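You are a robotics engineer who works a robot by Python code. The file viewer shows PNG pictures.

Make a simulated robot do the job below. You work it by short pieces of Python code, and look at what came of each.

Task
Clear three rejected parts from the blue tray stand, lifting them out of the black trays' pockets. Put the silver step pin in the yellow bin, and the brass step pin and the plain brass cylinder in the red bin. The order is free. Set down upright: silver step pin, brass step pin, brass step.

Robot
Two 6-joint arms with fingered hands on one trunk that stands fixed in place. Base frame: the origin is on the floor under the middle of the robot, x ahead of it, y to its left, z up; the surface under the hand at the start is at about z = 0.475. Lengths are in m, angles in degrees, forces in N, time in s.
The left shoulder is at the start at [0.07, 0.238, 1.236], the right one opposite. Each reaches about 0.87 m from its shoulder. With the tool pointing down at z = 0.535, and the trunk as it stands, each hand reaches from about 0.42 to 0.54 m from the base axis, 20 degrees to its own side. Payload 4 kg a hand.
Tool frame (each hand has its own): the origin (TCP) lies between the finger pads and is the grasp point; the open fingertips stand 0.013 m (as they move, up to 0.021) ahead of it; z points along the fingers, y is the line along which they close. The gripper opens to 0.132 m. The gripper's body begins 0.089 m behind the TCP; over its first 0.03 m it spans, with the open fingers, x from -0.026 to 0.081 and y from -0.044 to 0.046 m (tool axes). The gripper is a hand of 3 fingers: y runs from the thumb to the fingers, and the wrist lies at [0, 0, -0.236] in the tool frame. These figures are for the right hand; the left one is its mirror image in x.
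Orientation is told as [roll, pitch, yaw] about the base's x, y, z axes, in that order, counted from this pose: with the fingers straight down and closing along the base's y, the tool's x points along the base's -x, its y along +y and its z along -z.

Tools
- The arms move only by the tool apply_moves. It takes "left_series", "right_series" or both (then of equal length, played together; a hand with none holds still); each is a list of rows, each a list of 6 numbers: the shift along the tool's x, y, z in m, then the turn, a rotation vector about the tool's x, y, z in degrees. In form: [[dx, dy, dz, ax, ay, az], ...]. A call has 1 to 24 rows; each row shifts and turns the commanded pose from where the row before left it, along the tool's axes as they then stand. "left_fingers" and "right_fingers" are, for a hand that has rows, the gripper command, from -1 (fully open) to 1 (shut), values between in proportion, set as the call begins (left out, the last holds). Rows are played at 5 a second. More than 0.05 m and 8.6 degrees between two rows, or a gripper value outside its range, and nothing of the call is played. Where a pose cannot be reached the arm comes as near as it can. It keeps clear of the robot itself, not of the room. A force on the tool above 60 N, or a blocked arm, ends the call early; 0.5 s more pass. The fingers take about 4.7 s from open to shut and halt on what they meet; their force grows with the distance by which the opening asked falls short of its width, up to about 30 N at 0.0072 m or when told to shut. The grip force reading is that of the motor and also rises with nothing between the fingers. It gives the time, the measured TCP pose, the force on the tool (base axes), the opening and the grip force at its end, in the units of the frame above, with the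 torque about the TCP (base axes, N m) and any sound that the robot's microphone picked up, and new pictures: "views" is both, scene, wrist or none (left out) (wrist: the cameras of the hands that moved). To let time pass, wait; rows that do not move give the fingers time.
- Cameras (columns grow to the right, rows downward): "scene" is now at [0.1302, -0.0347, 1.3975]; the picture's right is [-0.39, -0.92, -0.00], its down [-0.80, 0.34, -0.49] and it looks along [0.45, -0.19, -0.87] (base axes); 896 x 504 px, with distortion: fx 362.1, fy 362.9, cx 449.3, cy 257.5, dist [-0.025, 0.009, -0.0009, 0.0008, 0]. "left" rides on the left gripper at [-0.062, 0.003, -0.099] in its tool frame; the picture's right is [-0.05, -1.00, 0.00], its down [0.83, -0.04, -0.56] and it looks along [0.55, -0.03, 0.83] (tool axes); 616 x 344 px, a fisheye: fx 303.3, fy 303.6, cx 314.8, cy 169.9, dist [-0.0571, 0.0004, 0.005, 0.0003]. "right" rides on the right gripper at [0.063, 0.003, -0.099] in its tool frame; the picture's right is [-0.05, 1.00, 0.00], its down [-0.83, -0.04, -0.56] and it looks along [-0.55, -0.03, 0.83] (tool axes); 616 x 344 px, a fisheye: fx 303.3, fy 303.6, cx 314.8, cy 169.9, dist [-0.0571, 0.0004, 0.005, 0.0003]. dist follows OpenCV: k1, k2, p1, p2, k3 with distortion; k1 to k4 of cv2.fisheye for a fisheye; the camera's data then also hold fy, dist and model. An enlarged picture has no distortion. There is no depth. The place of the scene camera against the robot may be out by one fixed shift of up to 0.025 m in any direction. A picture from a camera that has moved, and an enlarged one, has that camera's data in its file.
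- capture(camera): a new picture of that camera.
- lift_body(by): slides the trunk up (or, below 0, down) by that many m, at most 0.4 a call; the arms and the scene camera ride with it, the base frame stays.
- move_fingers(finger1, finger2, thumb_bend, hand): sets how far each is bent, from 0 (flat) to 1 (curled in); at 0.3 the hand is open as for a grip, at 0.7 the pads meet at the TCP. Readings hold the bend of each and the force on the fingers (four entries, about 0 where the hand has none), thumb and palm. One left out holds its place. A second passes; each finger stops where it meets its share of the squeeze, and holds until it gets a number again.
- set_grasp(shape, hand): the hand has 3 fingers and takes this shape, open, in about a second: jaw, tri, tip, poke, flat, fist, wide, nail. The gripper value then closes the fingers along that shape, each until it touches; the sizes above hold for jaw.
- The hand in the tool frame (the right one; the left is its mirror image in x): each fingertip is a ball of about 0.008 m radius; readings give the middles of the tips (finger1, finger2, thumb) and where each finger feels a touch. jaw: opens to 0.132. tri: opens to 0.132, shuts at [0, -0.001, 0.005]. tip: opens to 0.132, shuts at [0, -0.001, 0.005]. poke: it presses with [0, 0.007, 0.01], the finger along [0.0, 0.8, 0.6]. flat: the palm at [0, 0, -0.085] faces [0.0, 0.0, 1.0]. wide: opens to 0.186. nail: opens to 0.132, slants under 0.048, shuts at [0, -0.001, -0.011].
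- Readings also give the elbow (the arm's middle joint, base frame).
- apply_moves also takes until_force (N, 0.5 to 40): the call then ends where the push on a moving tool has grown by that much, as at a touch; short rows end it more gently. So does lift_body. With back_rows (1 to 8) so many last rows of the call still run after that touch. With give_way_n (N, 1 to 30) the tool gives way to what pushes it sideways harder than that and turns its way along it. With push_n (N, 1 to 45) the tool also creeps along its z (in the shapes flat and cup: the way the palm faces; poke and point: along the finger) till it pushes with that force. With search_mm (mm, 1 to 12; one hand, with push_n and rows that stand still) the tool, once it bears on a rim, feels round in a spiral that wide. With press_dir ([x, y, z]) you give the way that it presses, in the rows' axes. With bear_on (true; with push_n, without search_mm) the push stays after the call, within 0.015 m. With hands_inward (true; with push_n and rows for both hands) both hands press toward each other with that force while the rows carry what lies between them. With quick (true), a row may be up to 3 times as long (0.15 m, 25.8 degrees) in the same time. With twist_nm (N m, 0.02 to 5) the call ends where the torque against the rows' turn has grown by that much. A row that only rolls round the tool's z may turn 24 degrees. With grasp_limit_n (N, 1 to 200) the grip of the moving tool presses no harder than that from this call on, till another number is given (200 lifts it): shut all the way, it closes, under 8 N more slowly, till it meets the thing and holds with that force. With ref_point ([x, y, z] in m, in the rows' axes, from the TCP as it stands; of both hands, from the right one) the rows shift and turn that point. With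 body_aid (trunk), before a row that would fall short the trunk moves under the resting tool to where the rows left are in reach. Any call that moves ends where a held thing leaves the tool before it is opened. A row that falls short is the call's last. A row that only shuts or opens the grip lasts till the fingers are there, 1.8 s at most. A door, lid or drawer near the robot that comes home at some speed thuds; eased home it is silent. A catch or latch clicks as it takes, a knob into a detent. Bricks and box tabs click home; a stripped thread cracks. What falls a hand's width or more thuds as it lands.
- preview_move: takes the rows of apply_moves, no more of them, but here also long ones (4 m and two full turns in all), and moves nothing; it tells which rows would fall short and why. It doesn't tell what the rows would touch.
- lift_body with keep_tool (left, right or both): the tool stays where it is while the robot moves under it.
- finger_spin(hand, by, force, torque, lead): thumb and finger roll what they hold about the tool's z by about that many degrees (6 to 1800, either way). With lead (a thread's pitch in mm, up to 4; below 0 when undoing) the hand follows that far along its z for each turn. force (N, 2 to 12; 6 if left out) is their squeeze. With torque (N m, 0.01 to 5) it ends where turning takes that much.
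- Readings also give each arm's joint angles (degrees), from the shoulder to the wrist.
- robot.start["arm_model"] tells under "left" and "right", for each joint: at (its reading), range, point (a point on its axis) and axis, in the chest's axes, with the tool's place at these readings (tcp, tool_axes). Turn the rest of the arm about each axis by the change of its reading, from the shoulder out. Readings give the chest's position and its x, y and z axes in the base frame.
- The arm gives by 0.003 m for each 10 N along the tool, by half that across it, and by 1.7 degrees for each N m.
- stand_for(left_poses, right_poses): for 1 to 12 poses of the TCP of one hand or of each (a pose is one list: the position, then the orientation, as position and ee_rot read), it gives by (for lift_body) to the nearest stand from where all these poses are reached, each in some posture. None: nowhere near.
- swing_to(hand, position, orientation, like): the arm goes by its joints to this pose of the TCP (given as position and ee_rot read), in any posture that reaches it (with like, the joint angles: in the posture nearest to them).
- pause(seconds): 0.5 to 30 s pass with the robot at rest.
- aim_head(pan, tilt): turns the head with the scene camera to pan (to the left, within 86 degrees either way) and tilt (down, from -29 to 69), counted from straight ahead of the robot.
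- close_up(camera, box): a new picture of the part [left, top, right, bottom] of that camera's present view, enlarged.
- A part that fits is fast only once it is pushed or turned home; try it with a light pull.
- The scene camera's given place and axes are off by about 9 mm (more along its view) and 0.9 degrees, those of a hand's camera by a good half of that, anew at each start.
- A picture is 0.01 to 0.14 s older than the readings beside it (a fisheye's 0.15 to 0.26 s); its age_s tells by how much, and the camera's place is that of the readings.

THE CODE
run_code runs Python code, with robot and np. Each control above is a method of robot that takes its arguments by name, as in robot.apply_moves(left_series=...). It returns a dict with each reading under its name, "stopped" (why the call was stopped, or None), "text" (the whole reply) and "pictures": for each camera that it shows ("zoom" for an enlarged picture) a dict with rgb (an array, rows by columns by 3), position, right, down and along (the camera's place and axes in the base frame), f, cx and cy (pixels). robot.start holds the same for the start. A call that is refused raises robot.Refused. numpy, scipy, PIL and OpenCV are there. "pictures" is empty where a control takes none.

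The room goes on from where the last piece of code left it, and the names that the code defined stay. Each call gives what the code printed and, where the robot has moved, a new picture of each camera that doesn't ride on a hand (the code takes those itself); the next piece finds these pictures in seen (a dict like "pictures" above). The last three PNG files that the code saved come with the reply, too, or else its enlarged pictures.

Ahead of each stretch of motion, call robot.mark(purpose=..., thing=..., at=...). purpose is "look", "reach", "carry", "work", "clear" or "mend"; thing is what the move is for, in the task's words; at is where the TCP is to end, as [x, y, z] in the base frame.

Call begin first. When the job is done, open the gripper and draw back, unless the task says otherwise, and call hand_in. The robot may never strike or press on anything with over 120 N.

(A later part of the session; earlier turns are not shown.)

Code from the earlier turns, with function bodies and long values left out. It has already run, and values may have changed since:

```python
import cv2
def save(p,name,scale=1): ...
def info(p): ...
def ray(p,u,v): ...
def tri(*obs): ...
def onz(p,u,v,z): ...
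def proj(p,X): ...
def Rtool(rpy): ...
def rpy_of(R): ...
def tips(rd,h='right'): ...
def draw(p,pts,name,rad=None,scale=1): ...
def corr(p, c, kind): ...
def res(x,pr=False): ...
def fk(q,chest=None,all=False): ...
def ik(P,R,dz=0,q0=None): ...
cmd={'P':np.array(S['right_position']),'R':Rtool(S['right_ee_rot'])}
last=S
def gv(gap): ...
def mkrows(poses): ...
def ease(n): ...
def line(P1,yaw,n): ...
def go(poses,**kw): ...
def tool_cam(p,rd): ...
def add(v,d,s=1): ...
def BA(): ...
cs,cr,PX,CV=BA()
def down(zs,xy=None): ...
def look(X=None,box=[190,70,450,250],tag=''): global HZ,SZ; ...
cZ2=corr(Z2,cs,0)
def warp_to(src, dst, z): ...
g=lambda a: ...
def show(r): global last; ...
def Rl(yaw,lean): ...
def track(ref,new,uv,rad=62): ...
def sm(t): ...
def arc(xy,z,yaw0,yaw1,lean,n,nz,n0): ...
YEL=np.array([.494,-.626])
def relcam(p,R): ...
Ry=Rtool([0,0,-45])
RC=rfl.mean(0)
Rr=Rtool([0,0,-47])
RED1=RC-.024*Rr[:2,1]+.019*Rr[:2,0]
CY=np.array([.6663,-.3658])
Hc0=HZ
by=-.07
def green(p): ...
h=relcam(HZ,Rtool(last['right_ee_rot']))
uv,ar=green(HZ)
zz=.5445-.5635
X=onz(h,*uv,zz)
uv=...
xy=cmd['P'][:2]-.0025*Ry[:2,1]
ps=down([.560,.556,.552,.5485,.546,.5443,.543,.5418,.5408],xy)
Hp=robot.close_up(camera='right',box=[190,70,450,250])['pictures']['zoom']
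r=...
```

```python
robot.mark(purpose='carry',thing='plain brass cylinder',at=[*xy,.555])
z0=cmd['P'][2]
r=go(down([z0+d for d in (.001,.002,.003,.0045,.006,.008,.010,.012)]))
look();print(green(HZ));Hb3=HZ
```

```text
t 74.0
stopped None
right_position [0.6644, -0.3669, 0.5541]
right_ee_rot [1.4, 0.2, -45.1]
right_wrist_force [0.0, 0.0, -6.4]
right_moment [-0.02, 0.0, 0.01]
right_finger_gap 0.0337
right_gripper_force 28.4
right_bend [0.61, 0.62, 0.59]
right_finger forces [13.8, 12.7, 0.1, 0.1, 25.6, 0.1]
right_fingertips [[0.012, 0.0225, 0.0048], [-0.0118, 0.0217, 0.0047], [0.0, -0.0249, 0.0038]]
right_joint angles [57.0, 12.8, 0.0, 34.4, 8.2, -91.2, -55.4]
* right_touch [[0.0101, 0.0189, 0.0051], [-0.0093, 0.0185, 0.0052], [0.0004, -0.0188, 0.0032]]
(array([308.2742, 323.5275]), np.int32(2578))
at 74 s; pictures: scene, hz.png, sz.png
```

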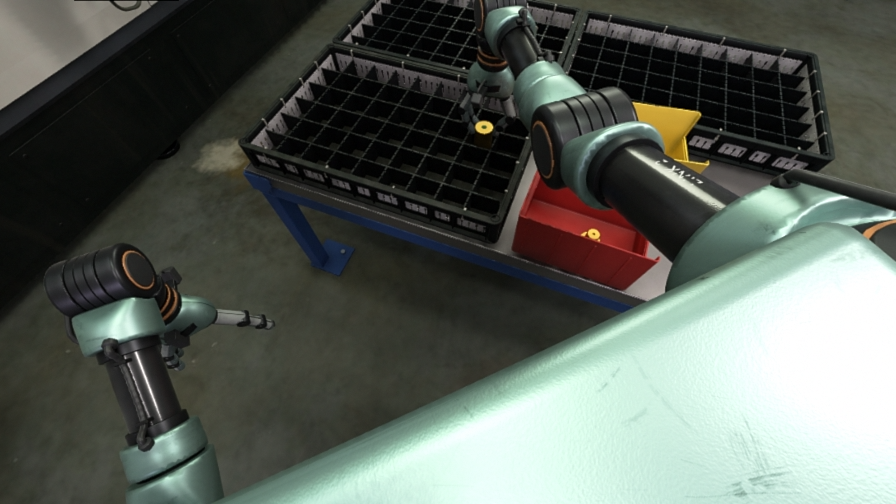

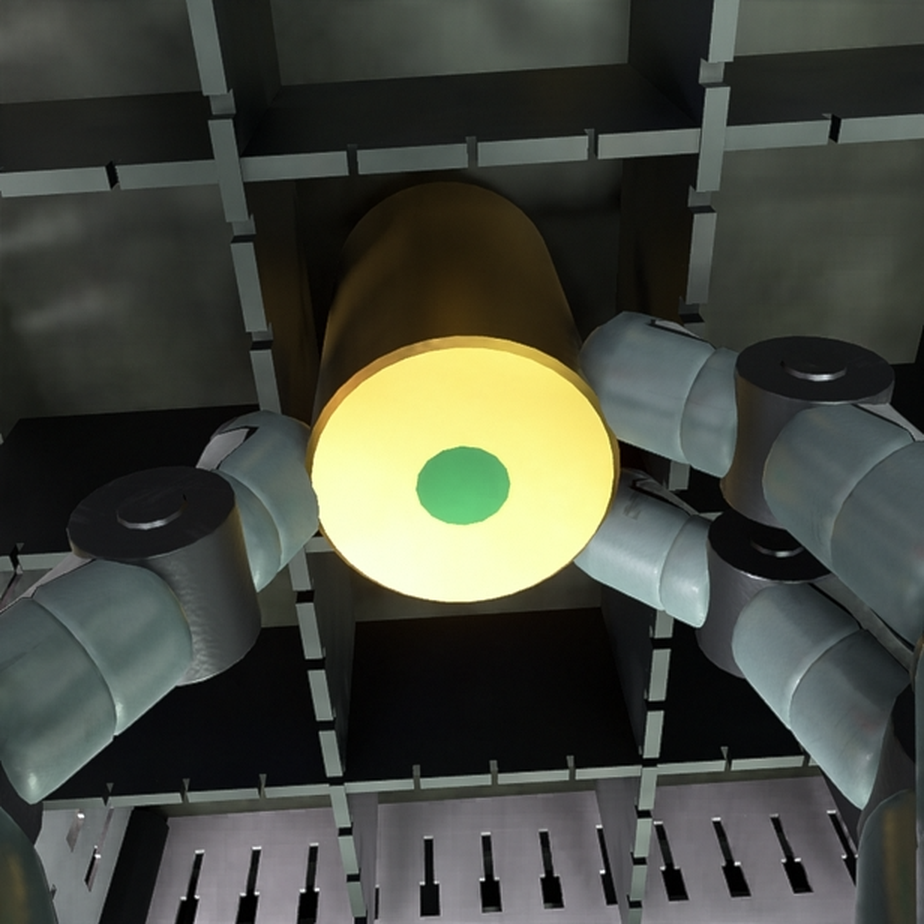

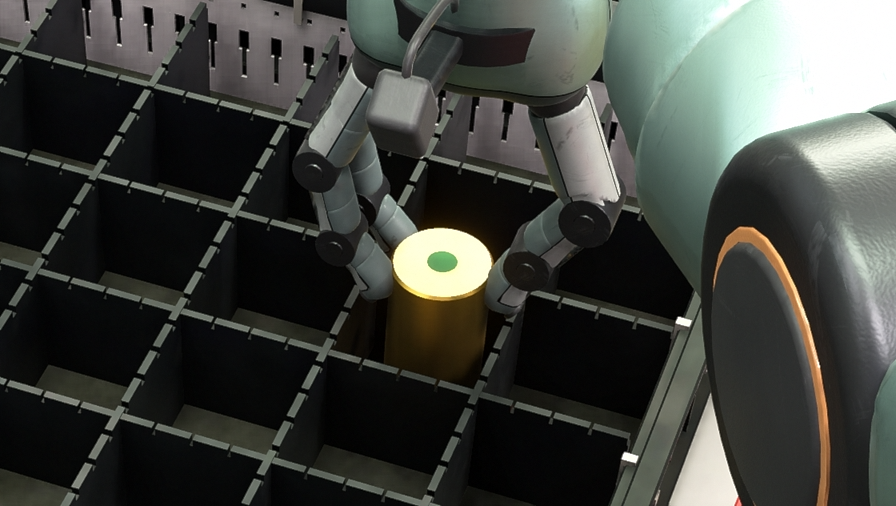

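```python
RED2=RC+.026*Rr[:2,1]-.019*Rr[:2,0]
pv=robot.preview_move(right_series=mkrows(arc(RED2,cmd['P'][2],-45,-47,-1.5,20,12,0)))['text'];print(pv)
if pv.startswith('every'):
    robot.mark(purpose='carry',thing='plain brass cylinder',at=[*RED2,.686])
    by=.686-cmd['P'][2]
    r=robot.lift_body(by=float(by));show(r);cmd['P']=cmd['P']+[0,0,by]
    look();t=green(HZ)[0]-green(Hb3)[0];print(t)
    if not r['stopped'] and abs(r['right_position'][2]-.686)<.005 and np.abs(t).max()<2:
        r=go(arc(RED2,.686,-45,-47,-1.5,20,12,0))
        look();print(green(HZ)[0]-green(Hb3)[0])
        rf=robot.capture(camera='right')['pictures']['right'];draw(corr(rf,cr,0),[np.r_[RED1,.48],np.r_[RED2,.48]],'rf.png',.0195,2)
```

```text
every row is in reach
right fingertips at the last pose, as now bent (base frame): [[0.416, -0.404, 0.549], [0.431, -0.422, 0.549], [0.389, -0.445, 0.549]]
t 76.2
stopped None
right_position [0.6652, -0.3664, 0.6858]
right_ee_rot [1.4, 0.2, -45.1]
right_wrist_force [-0.4, 0.0, -6.6]
right_moment [-0.03, 0.04, 0.02]
right_finger_gap 0.0337
right_gripper_force 28.8
right_bend [0.61, 0.62, 0.59]
right_finger forces [13.7, 12.2, 0.1, 0.1, 24.9, 0.0]
right_fingertips [[0.012, 0.0225, 0.0048], [-0.0118, 0.0217, 0.0047], [0.0, -0.0249, 0.0038]]
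right_joint angles [56.9, 12.9, 0.0, 34.3, 8.2, -91.0, -55.4]
* right_touch [[0.01, 0.0193, 0.0052], [-0.009, 0.0182, 0.004], [0.0018, -0.0195, 0.0037]]
[-0.215   0.1201]
t 80.6
stopped None
right_position [0.4064, -0.4296, 0.6861]
right_ee_rot [1.3, 0.4, -47.0]
right_wrist_force [0.0, 0.4, -6.9]
right_moment [-0.02, 0.0, 0.01]
right_finger_gap 0.0337
right_gripper_force 28.4
right_bend [0.61, 0.62, 0.59]
right_finger forces [13.6, 12.1, 0.1, 0.0, 24.8, 0.0]
right_fingertips [[0.012, 0.0225, 0.0048], [-0.0118, 0.0217, 0.0047], [0.0, -0.0249, 0.0038]]
right_joint angles [-2.5, 52.3, 0.0, 109.1, 53.9, -98.0, -27.6]
* right_touch [[0.0101, 0.0189, 0.0053], [-0.0089, 0.0181, 0.0048], [0.0002, -0.0195, 0.0032]]
[-0.2423 -0.1536]
at 81 s; pictures: scene, hz.png, sz.png, rf.png
```

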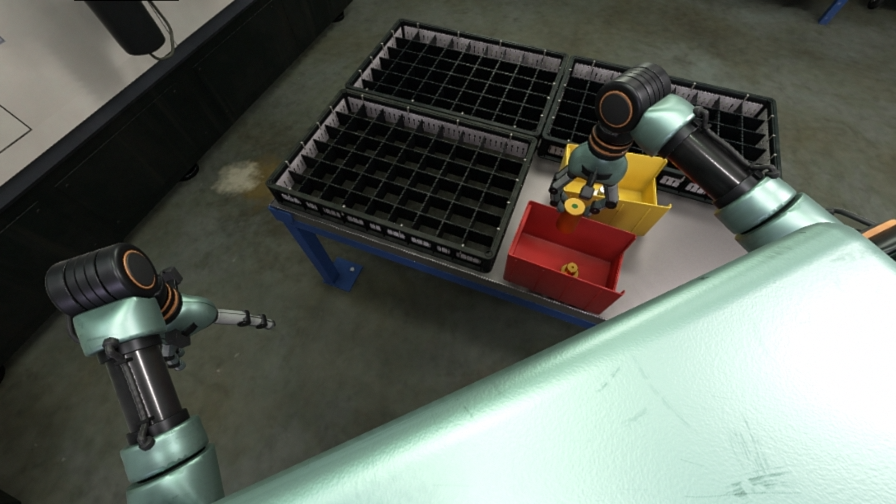

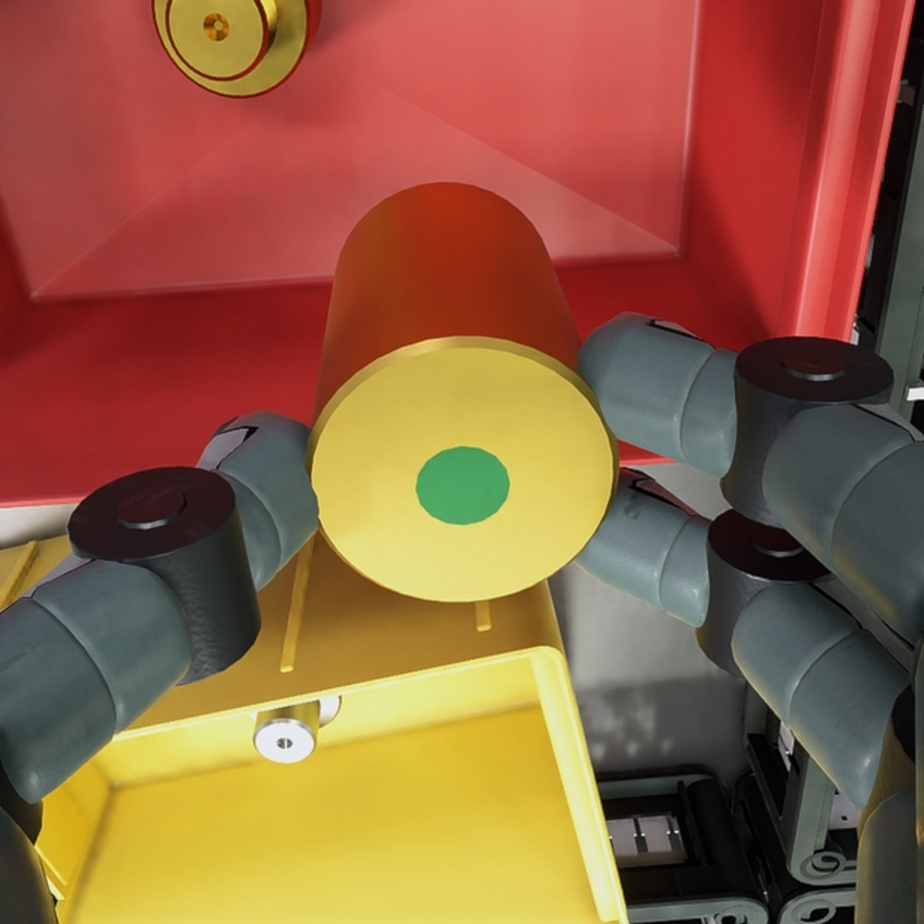

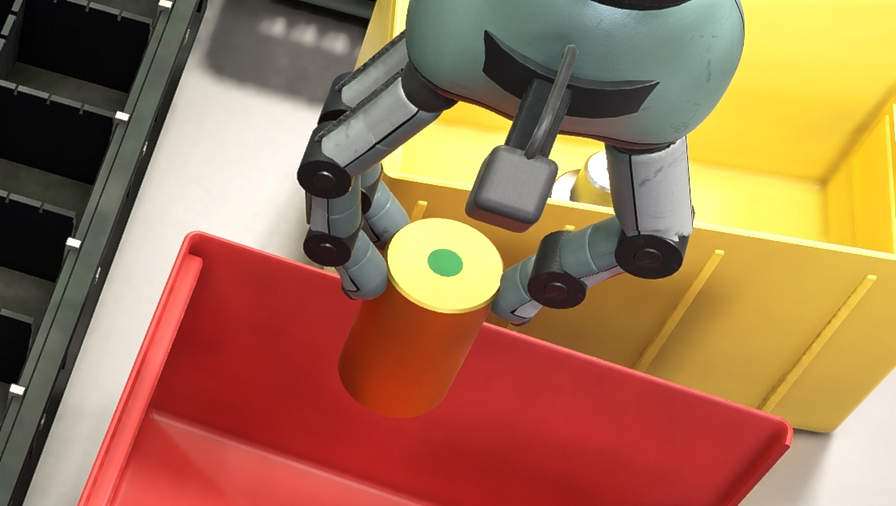

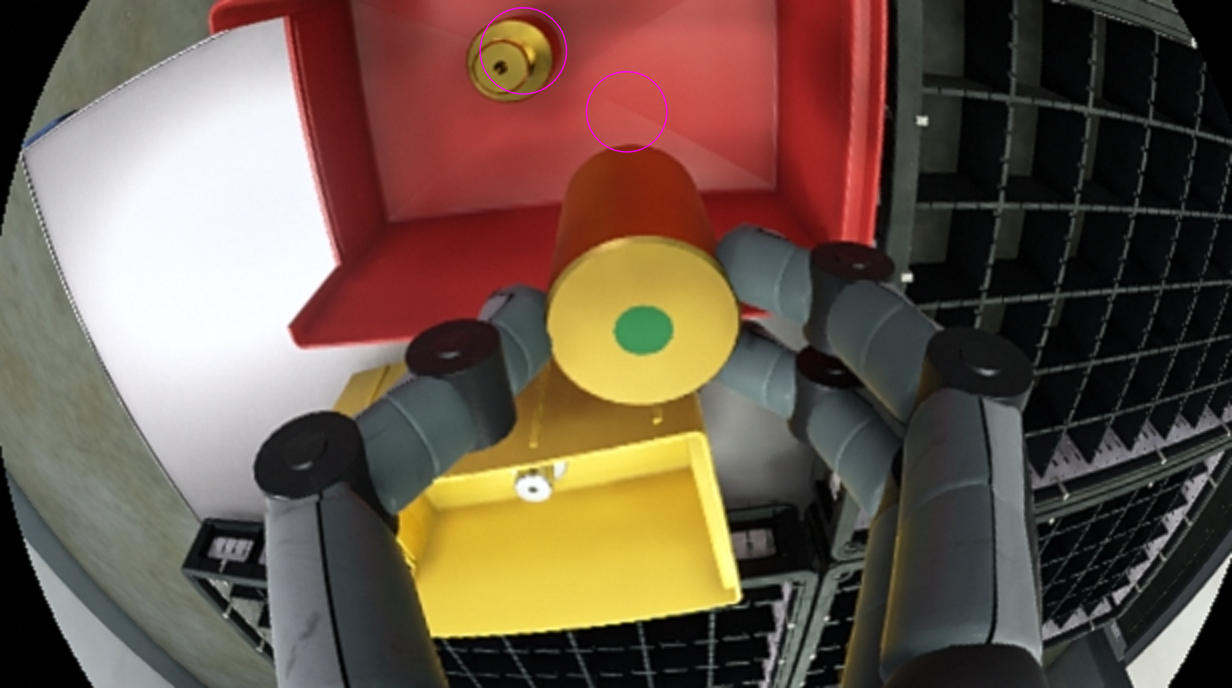

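```python
h=relcam(rf,Rtool(last['right_ee_rot']))
led=Rr.T@onz(h,842/2,200/2,.59-.686);wall=Rr.T@onz(h,380/2,343/2,.60-.686);print('ledge',led,'far wall',wall)
ps1=down([.683,.674,.660,.643,.624,.605,.588,.574,.563,.557])
ps2=down([.553,.550,.5478,.546,.5445,.543,.5415,.540,.5385,.537,.5355,.534])
pv=robot.preview_move(right_series=mkrows(ps1+ps2))['text'];print(pv)
if pv.startswith('every') and led[1]>.068 and wall[0]<-.04:
    robot.mark(purpose='carry',thing='plain brass cylinder',at=[*RED2,.541])
    r=go(ps1)
    if not r['stopped'] and r['right_wrist_force'][2]<-4.5:
        r=go(ps2,until_force=6)
        if r['stopped']: cmd['P'][:2]=ps2[-1][0][:2];cmd['R']=ps2[-1][1]
    look();print(green(HZ)[0]-green(Hb3)[0])
```

```text
ledge [-0.0105  0.0776  0.096 ] far wall [-0.0537 -0.1036  0.086 ]
every row is in reach
right fingertips at the last pose, as now bent (base frame): [[0.416, -0.403, 0.53], [0.432, -0.421, 0.53], [0.389, -0.444, 0.531]]
t 83.0
stopped None
right_position [0.4056, -0.4282, 0.5583]
right_ee_rot [1.6, 0.0, -47.1]
right_wrist_force [0.1, 0.0, -7.2]
right_moment [-0.01, -0.01, 0.02]
right_finger_gap 0.0337
right_gripper_force 28.8
right_bend [0.61, 0.62, 0.59]
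right_finger forces [13.7, 12.0, 0.0, 0.0, 24.8, 0.0]
right_fingertips [[0.012, 0.0225, 0.0048], [-0.0118, 0.0217, 0.0047], [0.0, -0.0249, 0.0038]]
right_joint angles [-3.3, 35.3, 0.0, 92.6, 36.2, -87.6, -41.4]
* right_touch [[0.0099, 0.0191, 0.0053], [-0.0085, 0.0177, 0.0047], [0.0012, -0.0187, 0.003]]
t 85.6
stopped stopped in row 11 (right hand): the force on the tool changed by as much as was asked; the commanded pose now lies on the row's line, as far along as the tool got
right_position [0.4065, -0.4263, 0.5423]
right_ee_rot [1.6, 0.0, -47.1]
right_wrist_force [-0.4, -0.5, -3.4]
right_moment [0.0, -0.01, 0.04]
right_finger_gap 0.0337
right_gripper_force 28.7
right_bend [0.61, 0.62, 0.59]
right_finger forces [13.8, 12.3, 0.1, 0.0, 25.4, 0.0]
right_fingertips [[0.012, 0.0225, 0.0048], [-0.0118, 0.0217, 0.0047], [0.0, -0.0249, 0.0038]]
right_joint angles [-2.9, 33.4, 0.0, 89.9, 34.4, -85.7, -43.0]
* right_touch [[0.0097, 0.019, 0.005], [-0.0085, 0.0179, 0.0041], [0.0007, -0.0183, 0.0029]]
[-0.1742  0.1059]
at 86 s; pictures: scene, hz.png, sz.png
```

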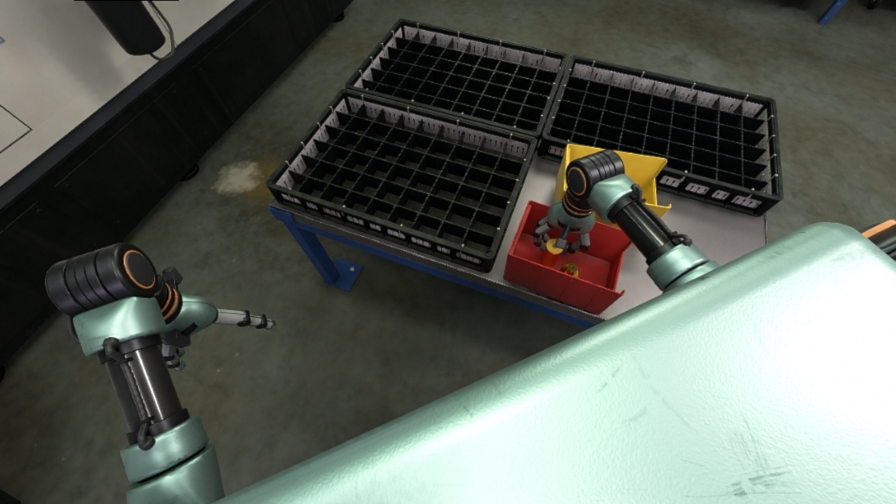

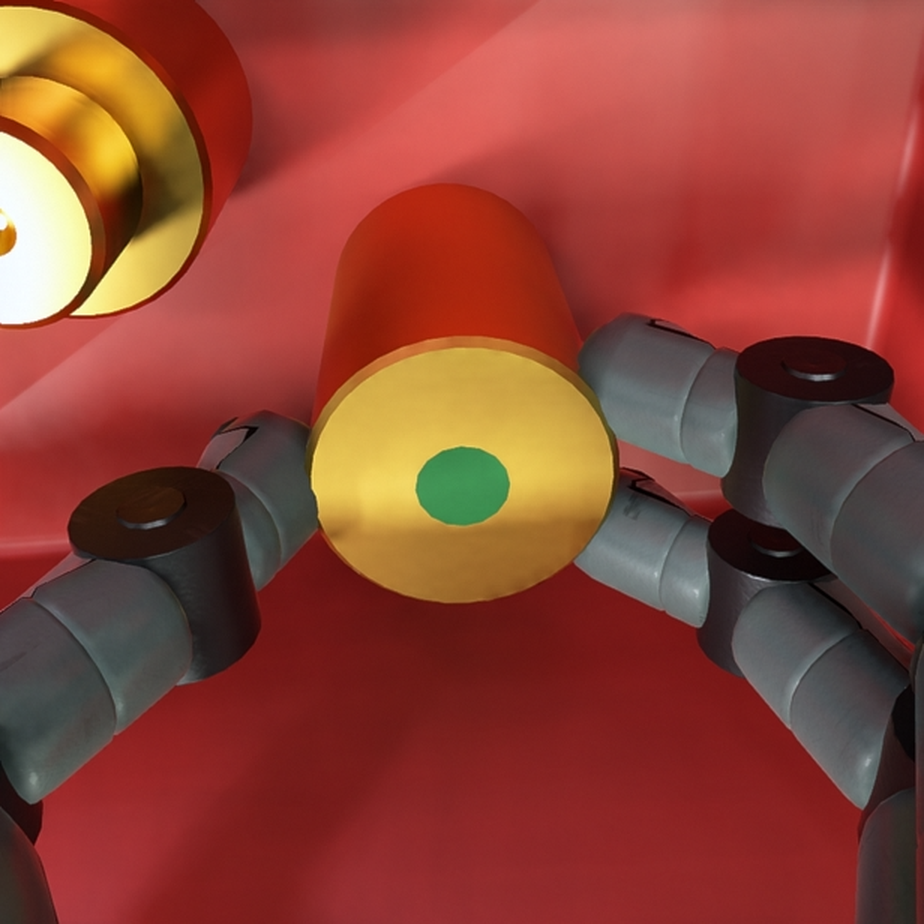

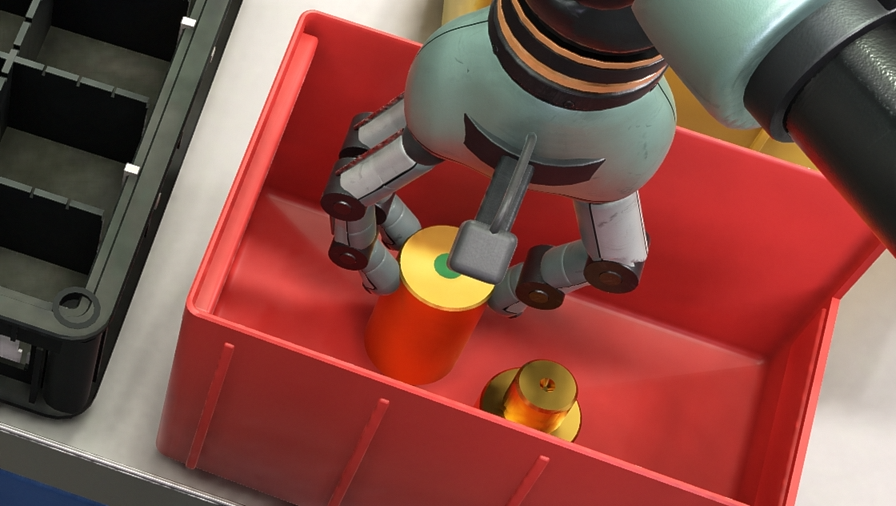

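```python
robot.mark(purpose='clear',thing='plain brass cylinder',at=[*RED2,.79])
z0=cmd['P'][2]-.001
psA=down([z0,z0,z0,z0,z0,z0+.003,z0+.012,z0+.028,z0+.048,z0+.068,z0+.085])
psB=down([z0+.095,z0+.107,z0+.119,z0+.13,z0+.139,z0+.145])
pv=robot.preview_move(right_series=mkrows(psA+psB))['text'];print(pv)
if pv.startswith('every'):
    r=go(psA,right_fingers=gv(.050))
    if not r['stopped']:
        r=go(psB,right_fingers=-1)
        r=robot.lift_body(by=.11);show(r);cmd['P']=cmd['P']+[0,0,.11]
rf=robot.capture(camera='right')['pictures']['right'];save(rf,'rf.png',2)
F1=robot.close_up(camera='scene',box=[440,140,700,350])['pictures']['zoom'];save(F1,'f1.png',1.4)
u,v=proj(corr(rf,cr,0),np.r_[YEL,.53])[0]
F2=robot.close_up(camera='right',box=[u-70,v-60,u+70,v+60])['pictures']['zoom'];save(F2,'f2.png')
```

```text
every row is in reach
right fingertips at the last pose, as now bent (base frame): [[0.416, -0.404, 0.68], [0.431, -0.422, 0.68], [0.389, -0.445, 0.681]]
t 89.7
stopped None
right_position [0.4064, -0.4286, 0.6253]
right_ee_rot [1.6, 0.0, -47.1]
right_wrist_force [-0.5, 1.1, -0.2]
right_moment [0.0, 0.05, -0.02]
right_finger_gap 0.0501
right_gripper_force 0.0
right_bend [0.55, 0.55, 0.55]
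right_finger forces [0.1, 0.0, 0.1, 0.0, 0.0, 0.0]
right_fingertips [[0.0121, 0.0329, 0.0051], [-0.0123, 0.0325, 0.0044], [-0.0001, -0.0337, 0.004]]
right_joint angles [-3.8, 43.5, 0.0, 102.3, 44.5, -93.8, -34.3]
t 91.2
stopped None
right_position [0.4072, -0.4265, 0.6848]
right_ee_rot [1.6, 0.0, -47.1]
right_wrist_force [-1.0, -0.3, -0.3]
right_moment [0.02, 0.02, 0.04]
right_finger_gap 0.132
right_gripper_force 0.1
right_bend [0.3, 0.3, 0.3]
right_finger forces [0.0, 0.0, 0.0, 0.0, 0.1, 0.0]
right_fingertips [[0.013, 0.0743, 0.0062], [-0.0121, 0.0738, 0.0051], [-0.0001, -0.076, 0.0041]]
right_joint angles [-2.6, 51.6, 0.0, 108.9, 53.1, -97.6, -27.9]
t 93.1
stopped None
right_position [0.4076, -0.4279, 0.793]
right_ee_rot [1.6, 0.0, -47.1]
right_wrist_force [-0.9, 0.8, -0.8]
right_moment [-0.02, 0.03, -0.03]
right_finger_gap 0.132
right_gripper_force 0.0
right_bend [0.3, 0.3, 0.3]
right_finger forces [0.1, 0.1, 0.0, 0.1, 0.0, 0.0]
right_fingertips [[0.013, 0.0743, 0.0062], [-0.0121, 0.0738, 0.0051], [-0.0001, -0.076, 0.0041]]
right_joint angles [-2.7, 51.8, 0.0, 108.8, 53.3, -97.4, -28.0]
at 93 s; pictures: scene, rf.png, f1.png, f2.png
```

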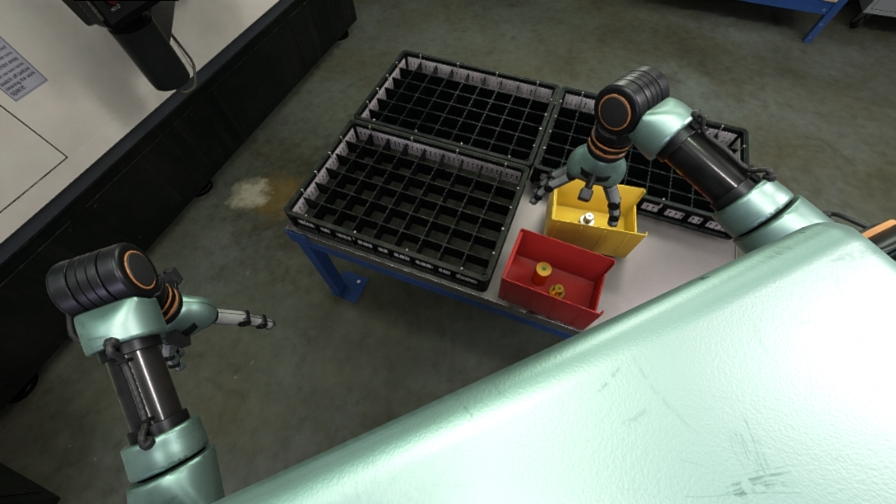

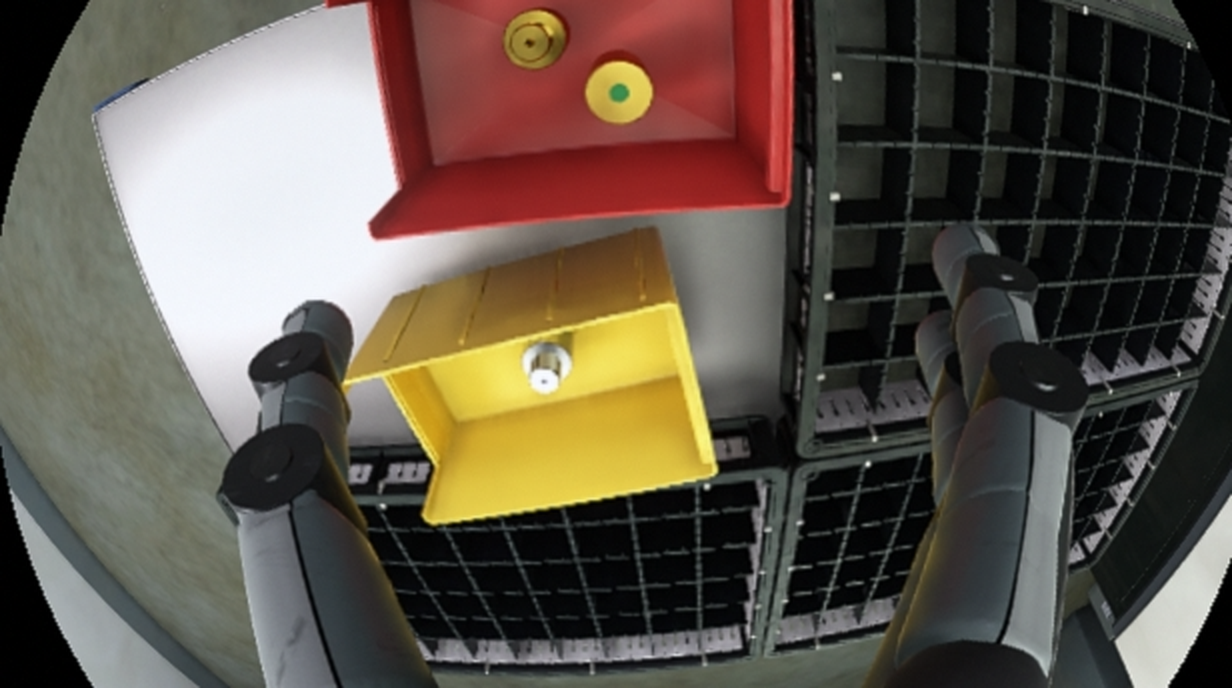

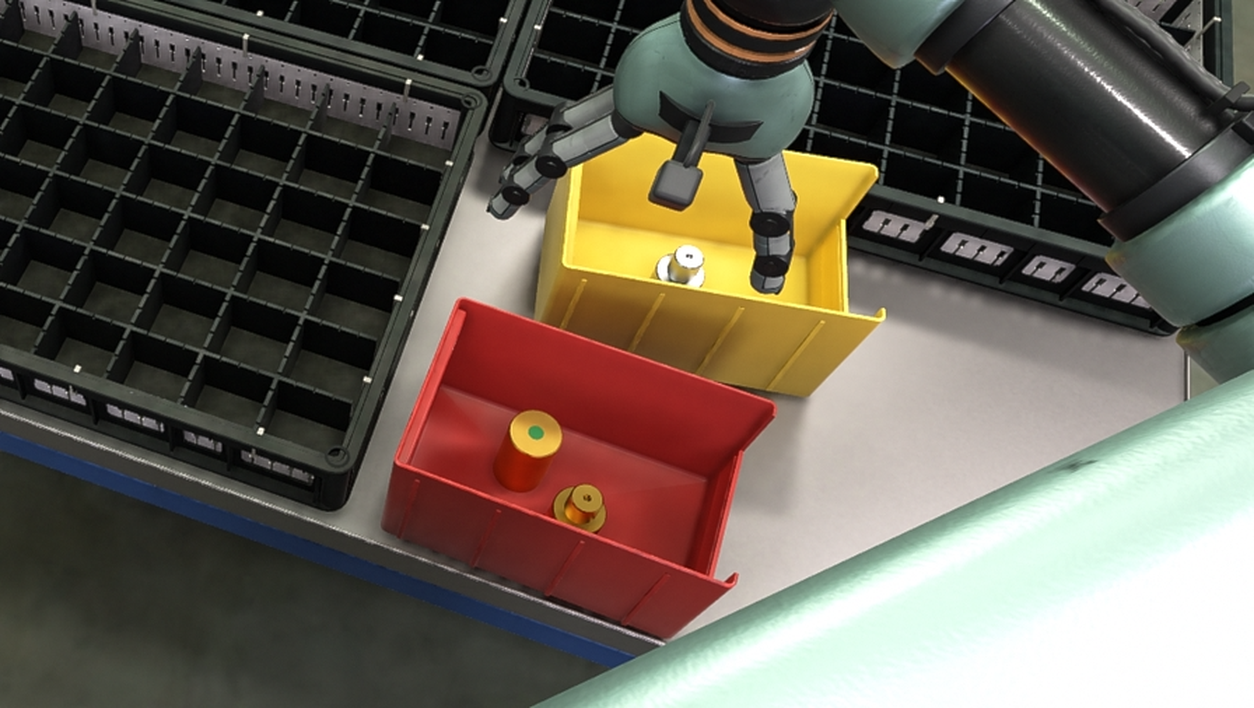

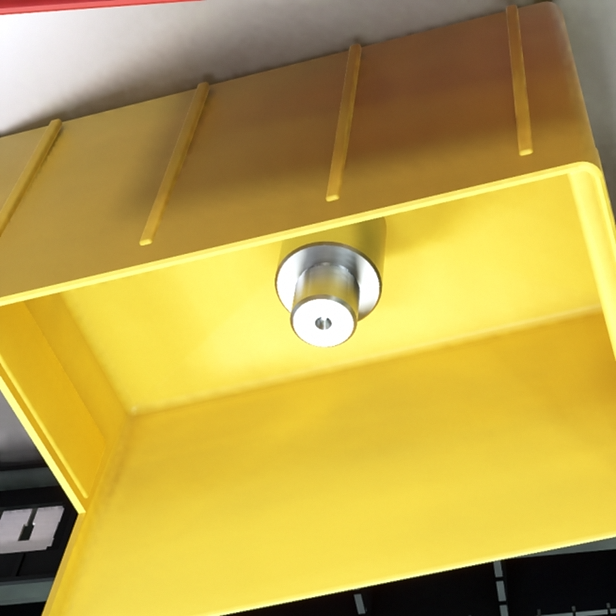

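```python
cF=corr(F1,cs,0)
for nm,a,b,z in [('red back',(317,219),(460,299),.6),('red front',(545,295),(775,404),.6),('yellow back',(392,195),(563,267),.6),('yellow front',(624,235),(884,321),.6),('tray corner',(228,335),(337,458),.55)]:
    print(nm,onz(cF,b[0]/1.4,b[1]/1.4,z)-onz(cZ2,*a,z))
crf=corr(rf,cr,0)
for nm,a,b in [('silver',(688,257),(545,381)),('brass pin',(587,498),(529,42)),('cylinder',(536,432),(619,92))]:
    print(nm,onz(cF,a[0]/1.4,a[1]/1.4,.543),onz(crf,b[0]/2,b[1]/2,.543))
```

```text
red back [ 0.0009 -0.0004  0.    ]
red front [-0.      0.0005 -0.    ]
yellow back [0.0004 0.0001 0.    ]
yellow front [ 0.0005 -0.0005  0.    ]
tray corner [ 0.0016 -0.0004  0.    ]
silver [ 0.4954 -0.6237  0.543 ] [ 0.4945 -0.6253  0.543 ]
brass pin [ 0.3456 -0.4335  0.543 ] [ 0.3438 -0.4353  0.543 ]
cylinder [ 0.4073 -0.4277  0.543 ] [ 0.4045 -0.4277  0.543 ]
at 93 s; pictures: none, as the robot has not moved
```

Request:
hand_in()

```text
Handed in.
```

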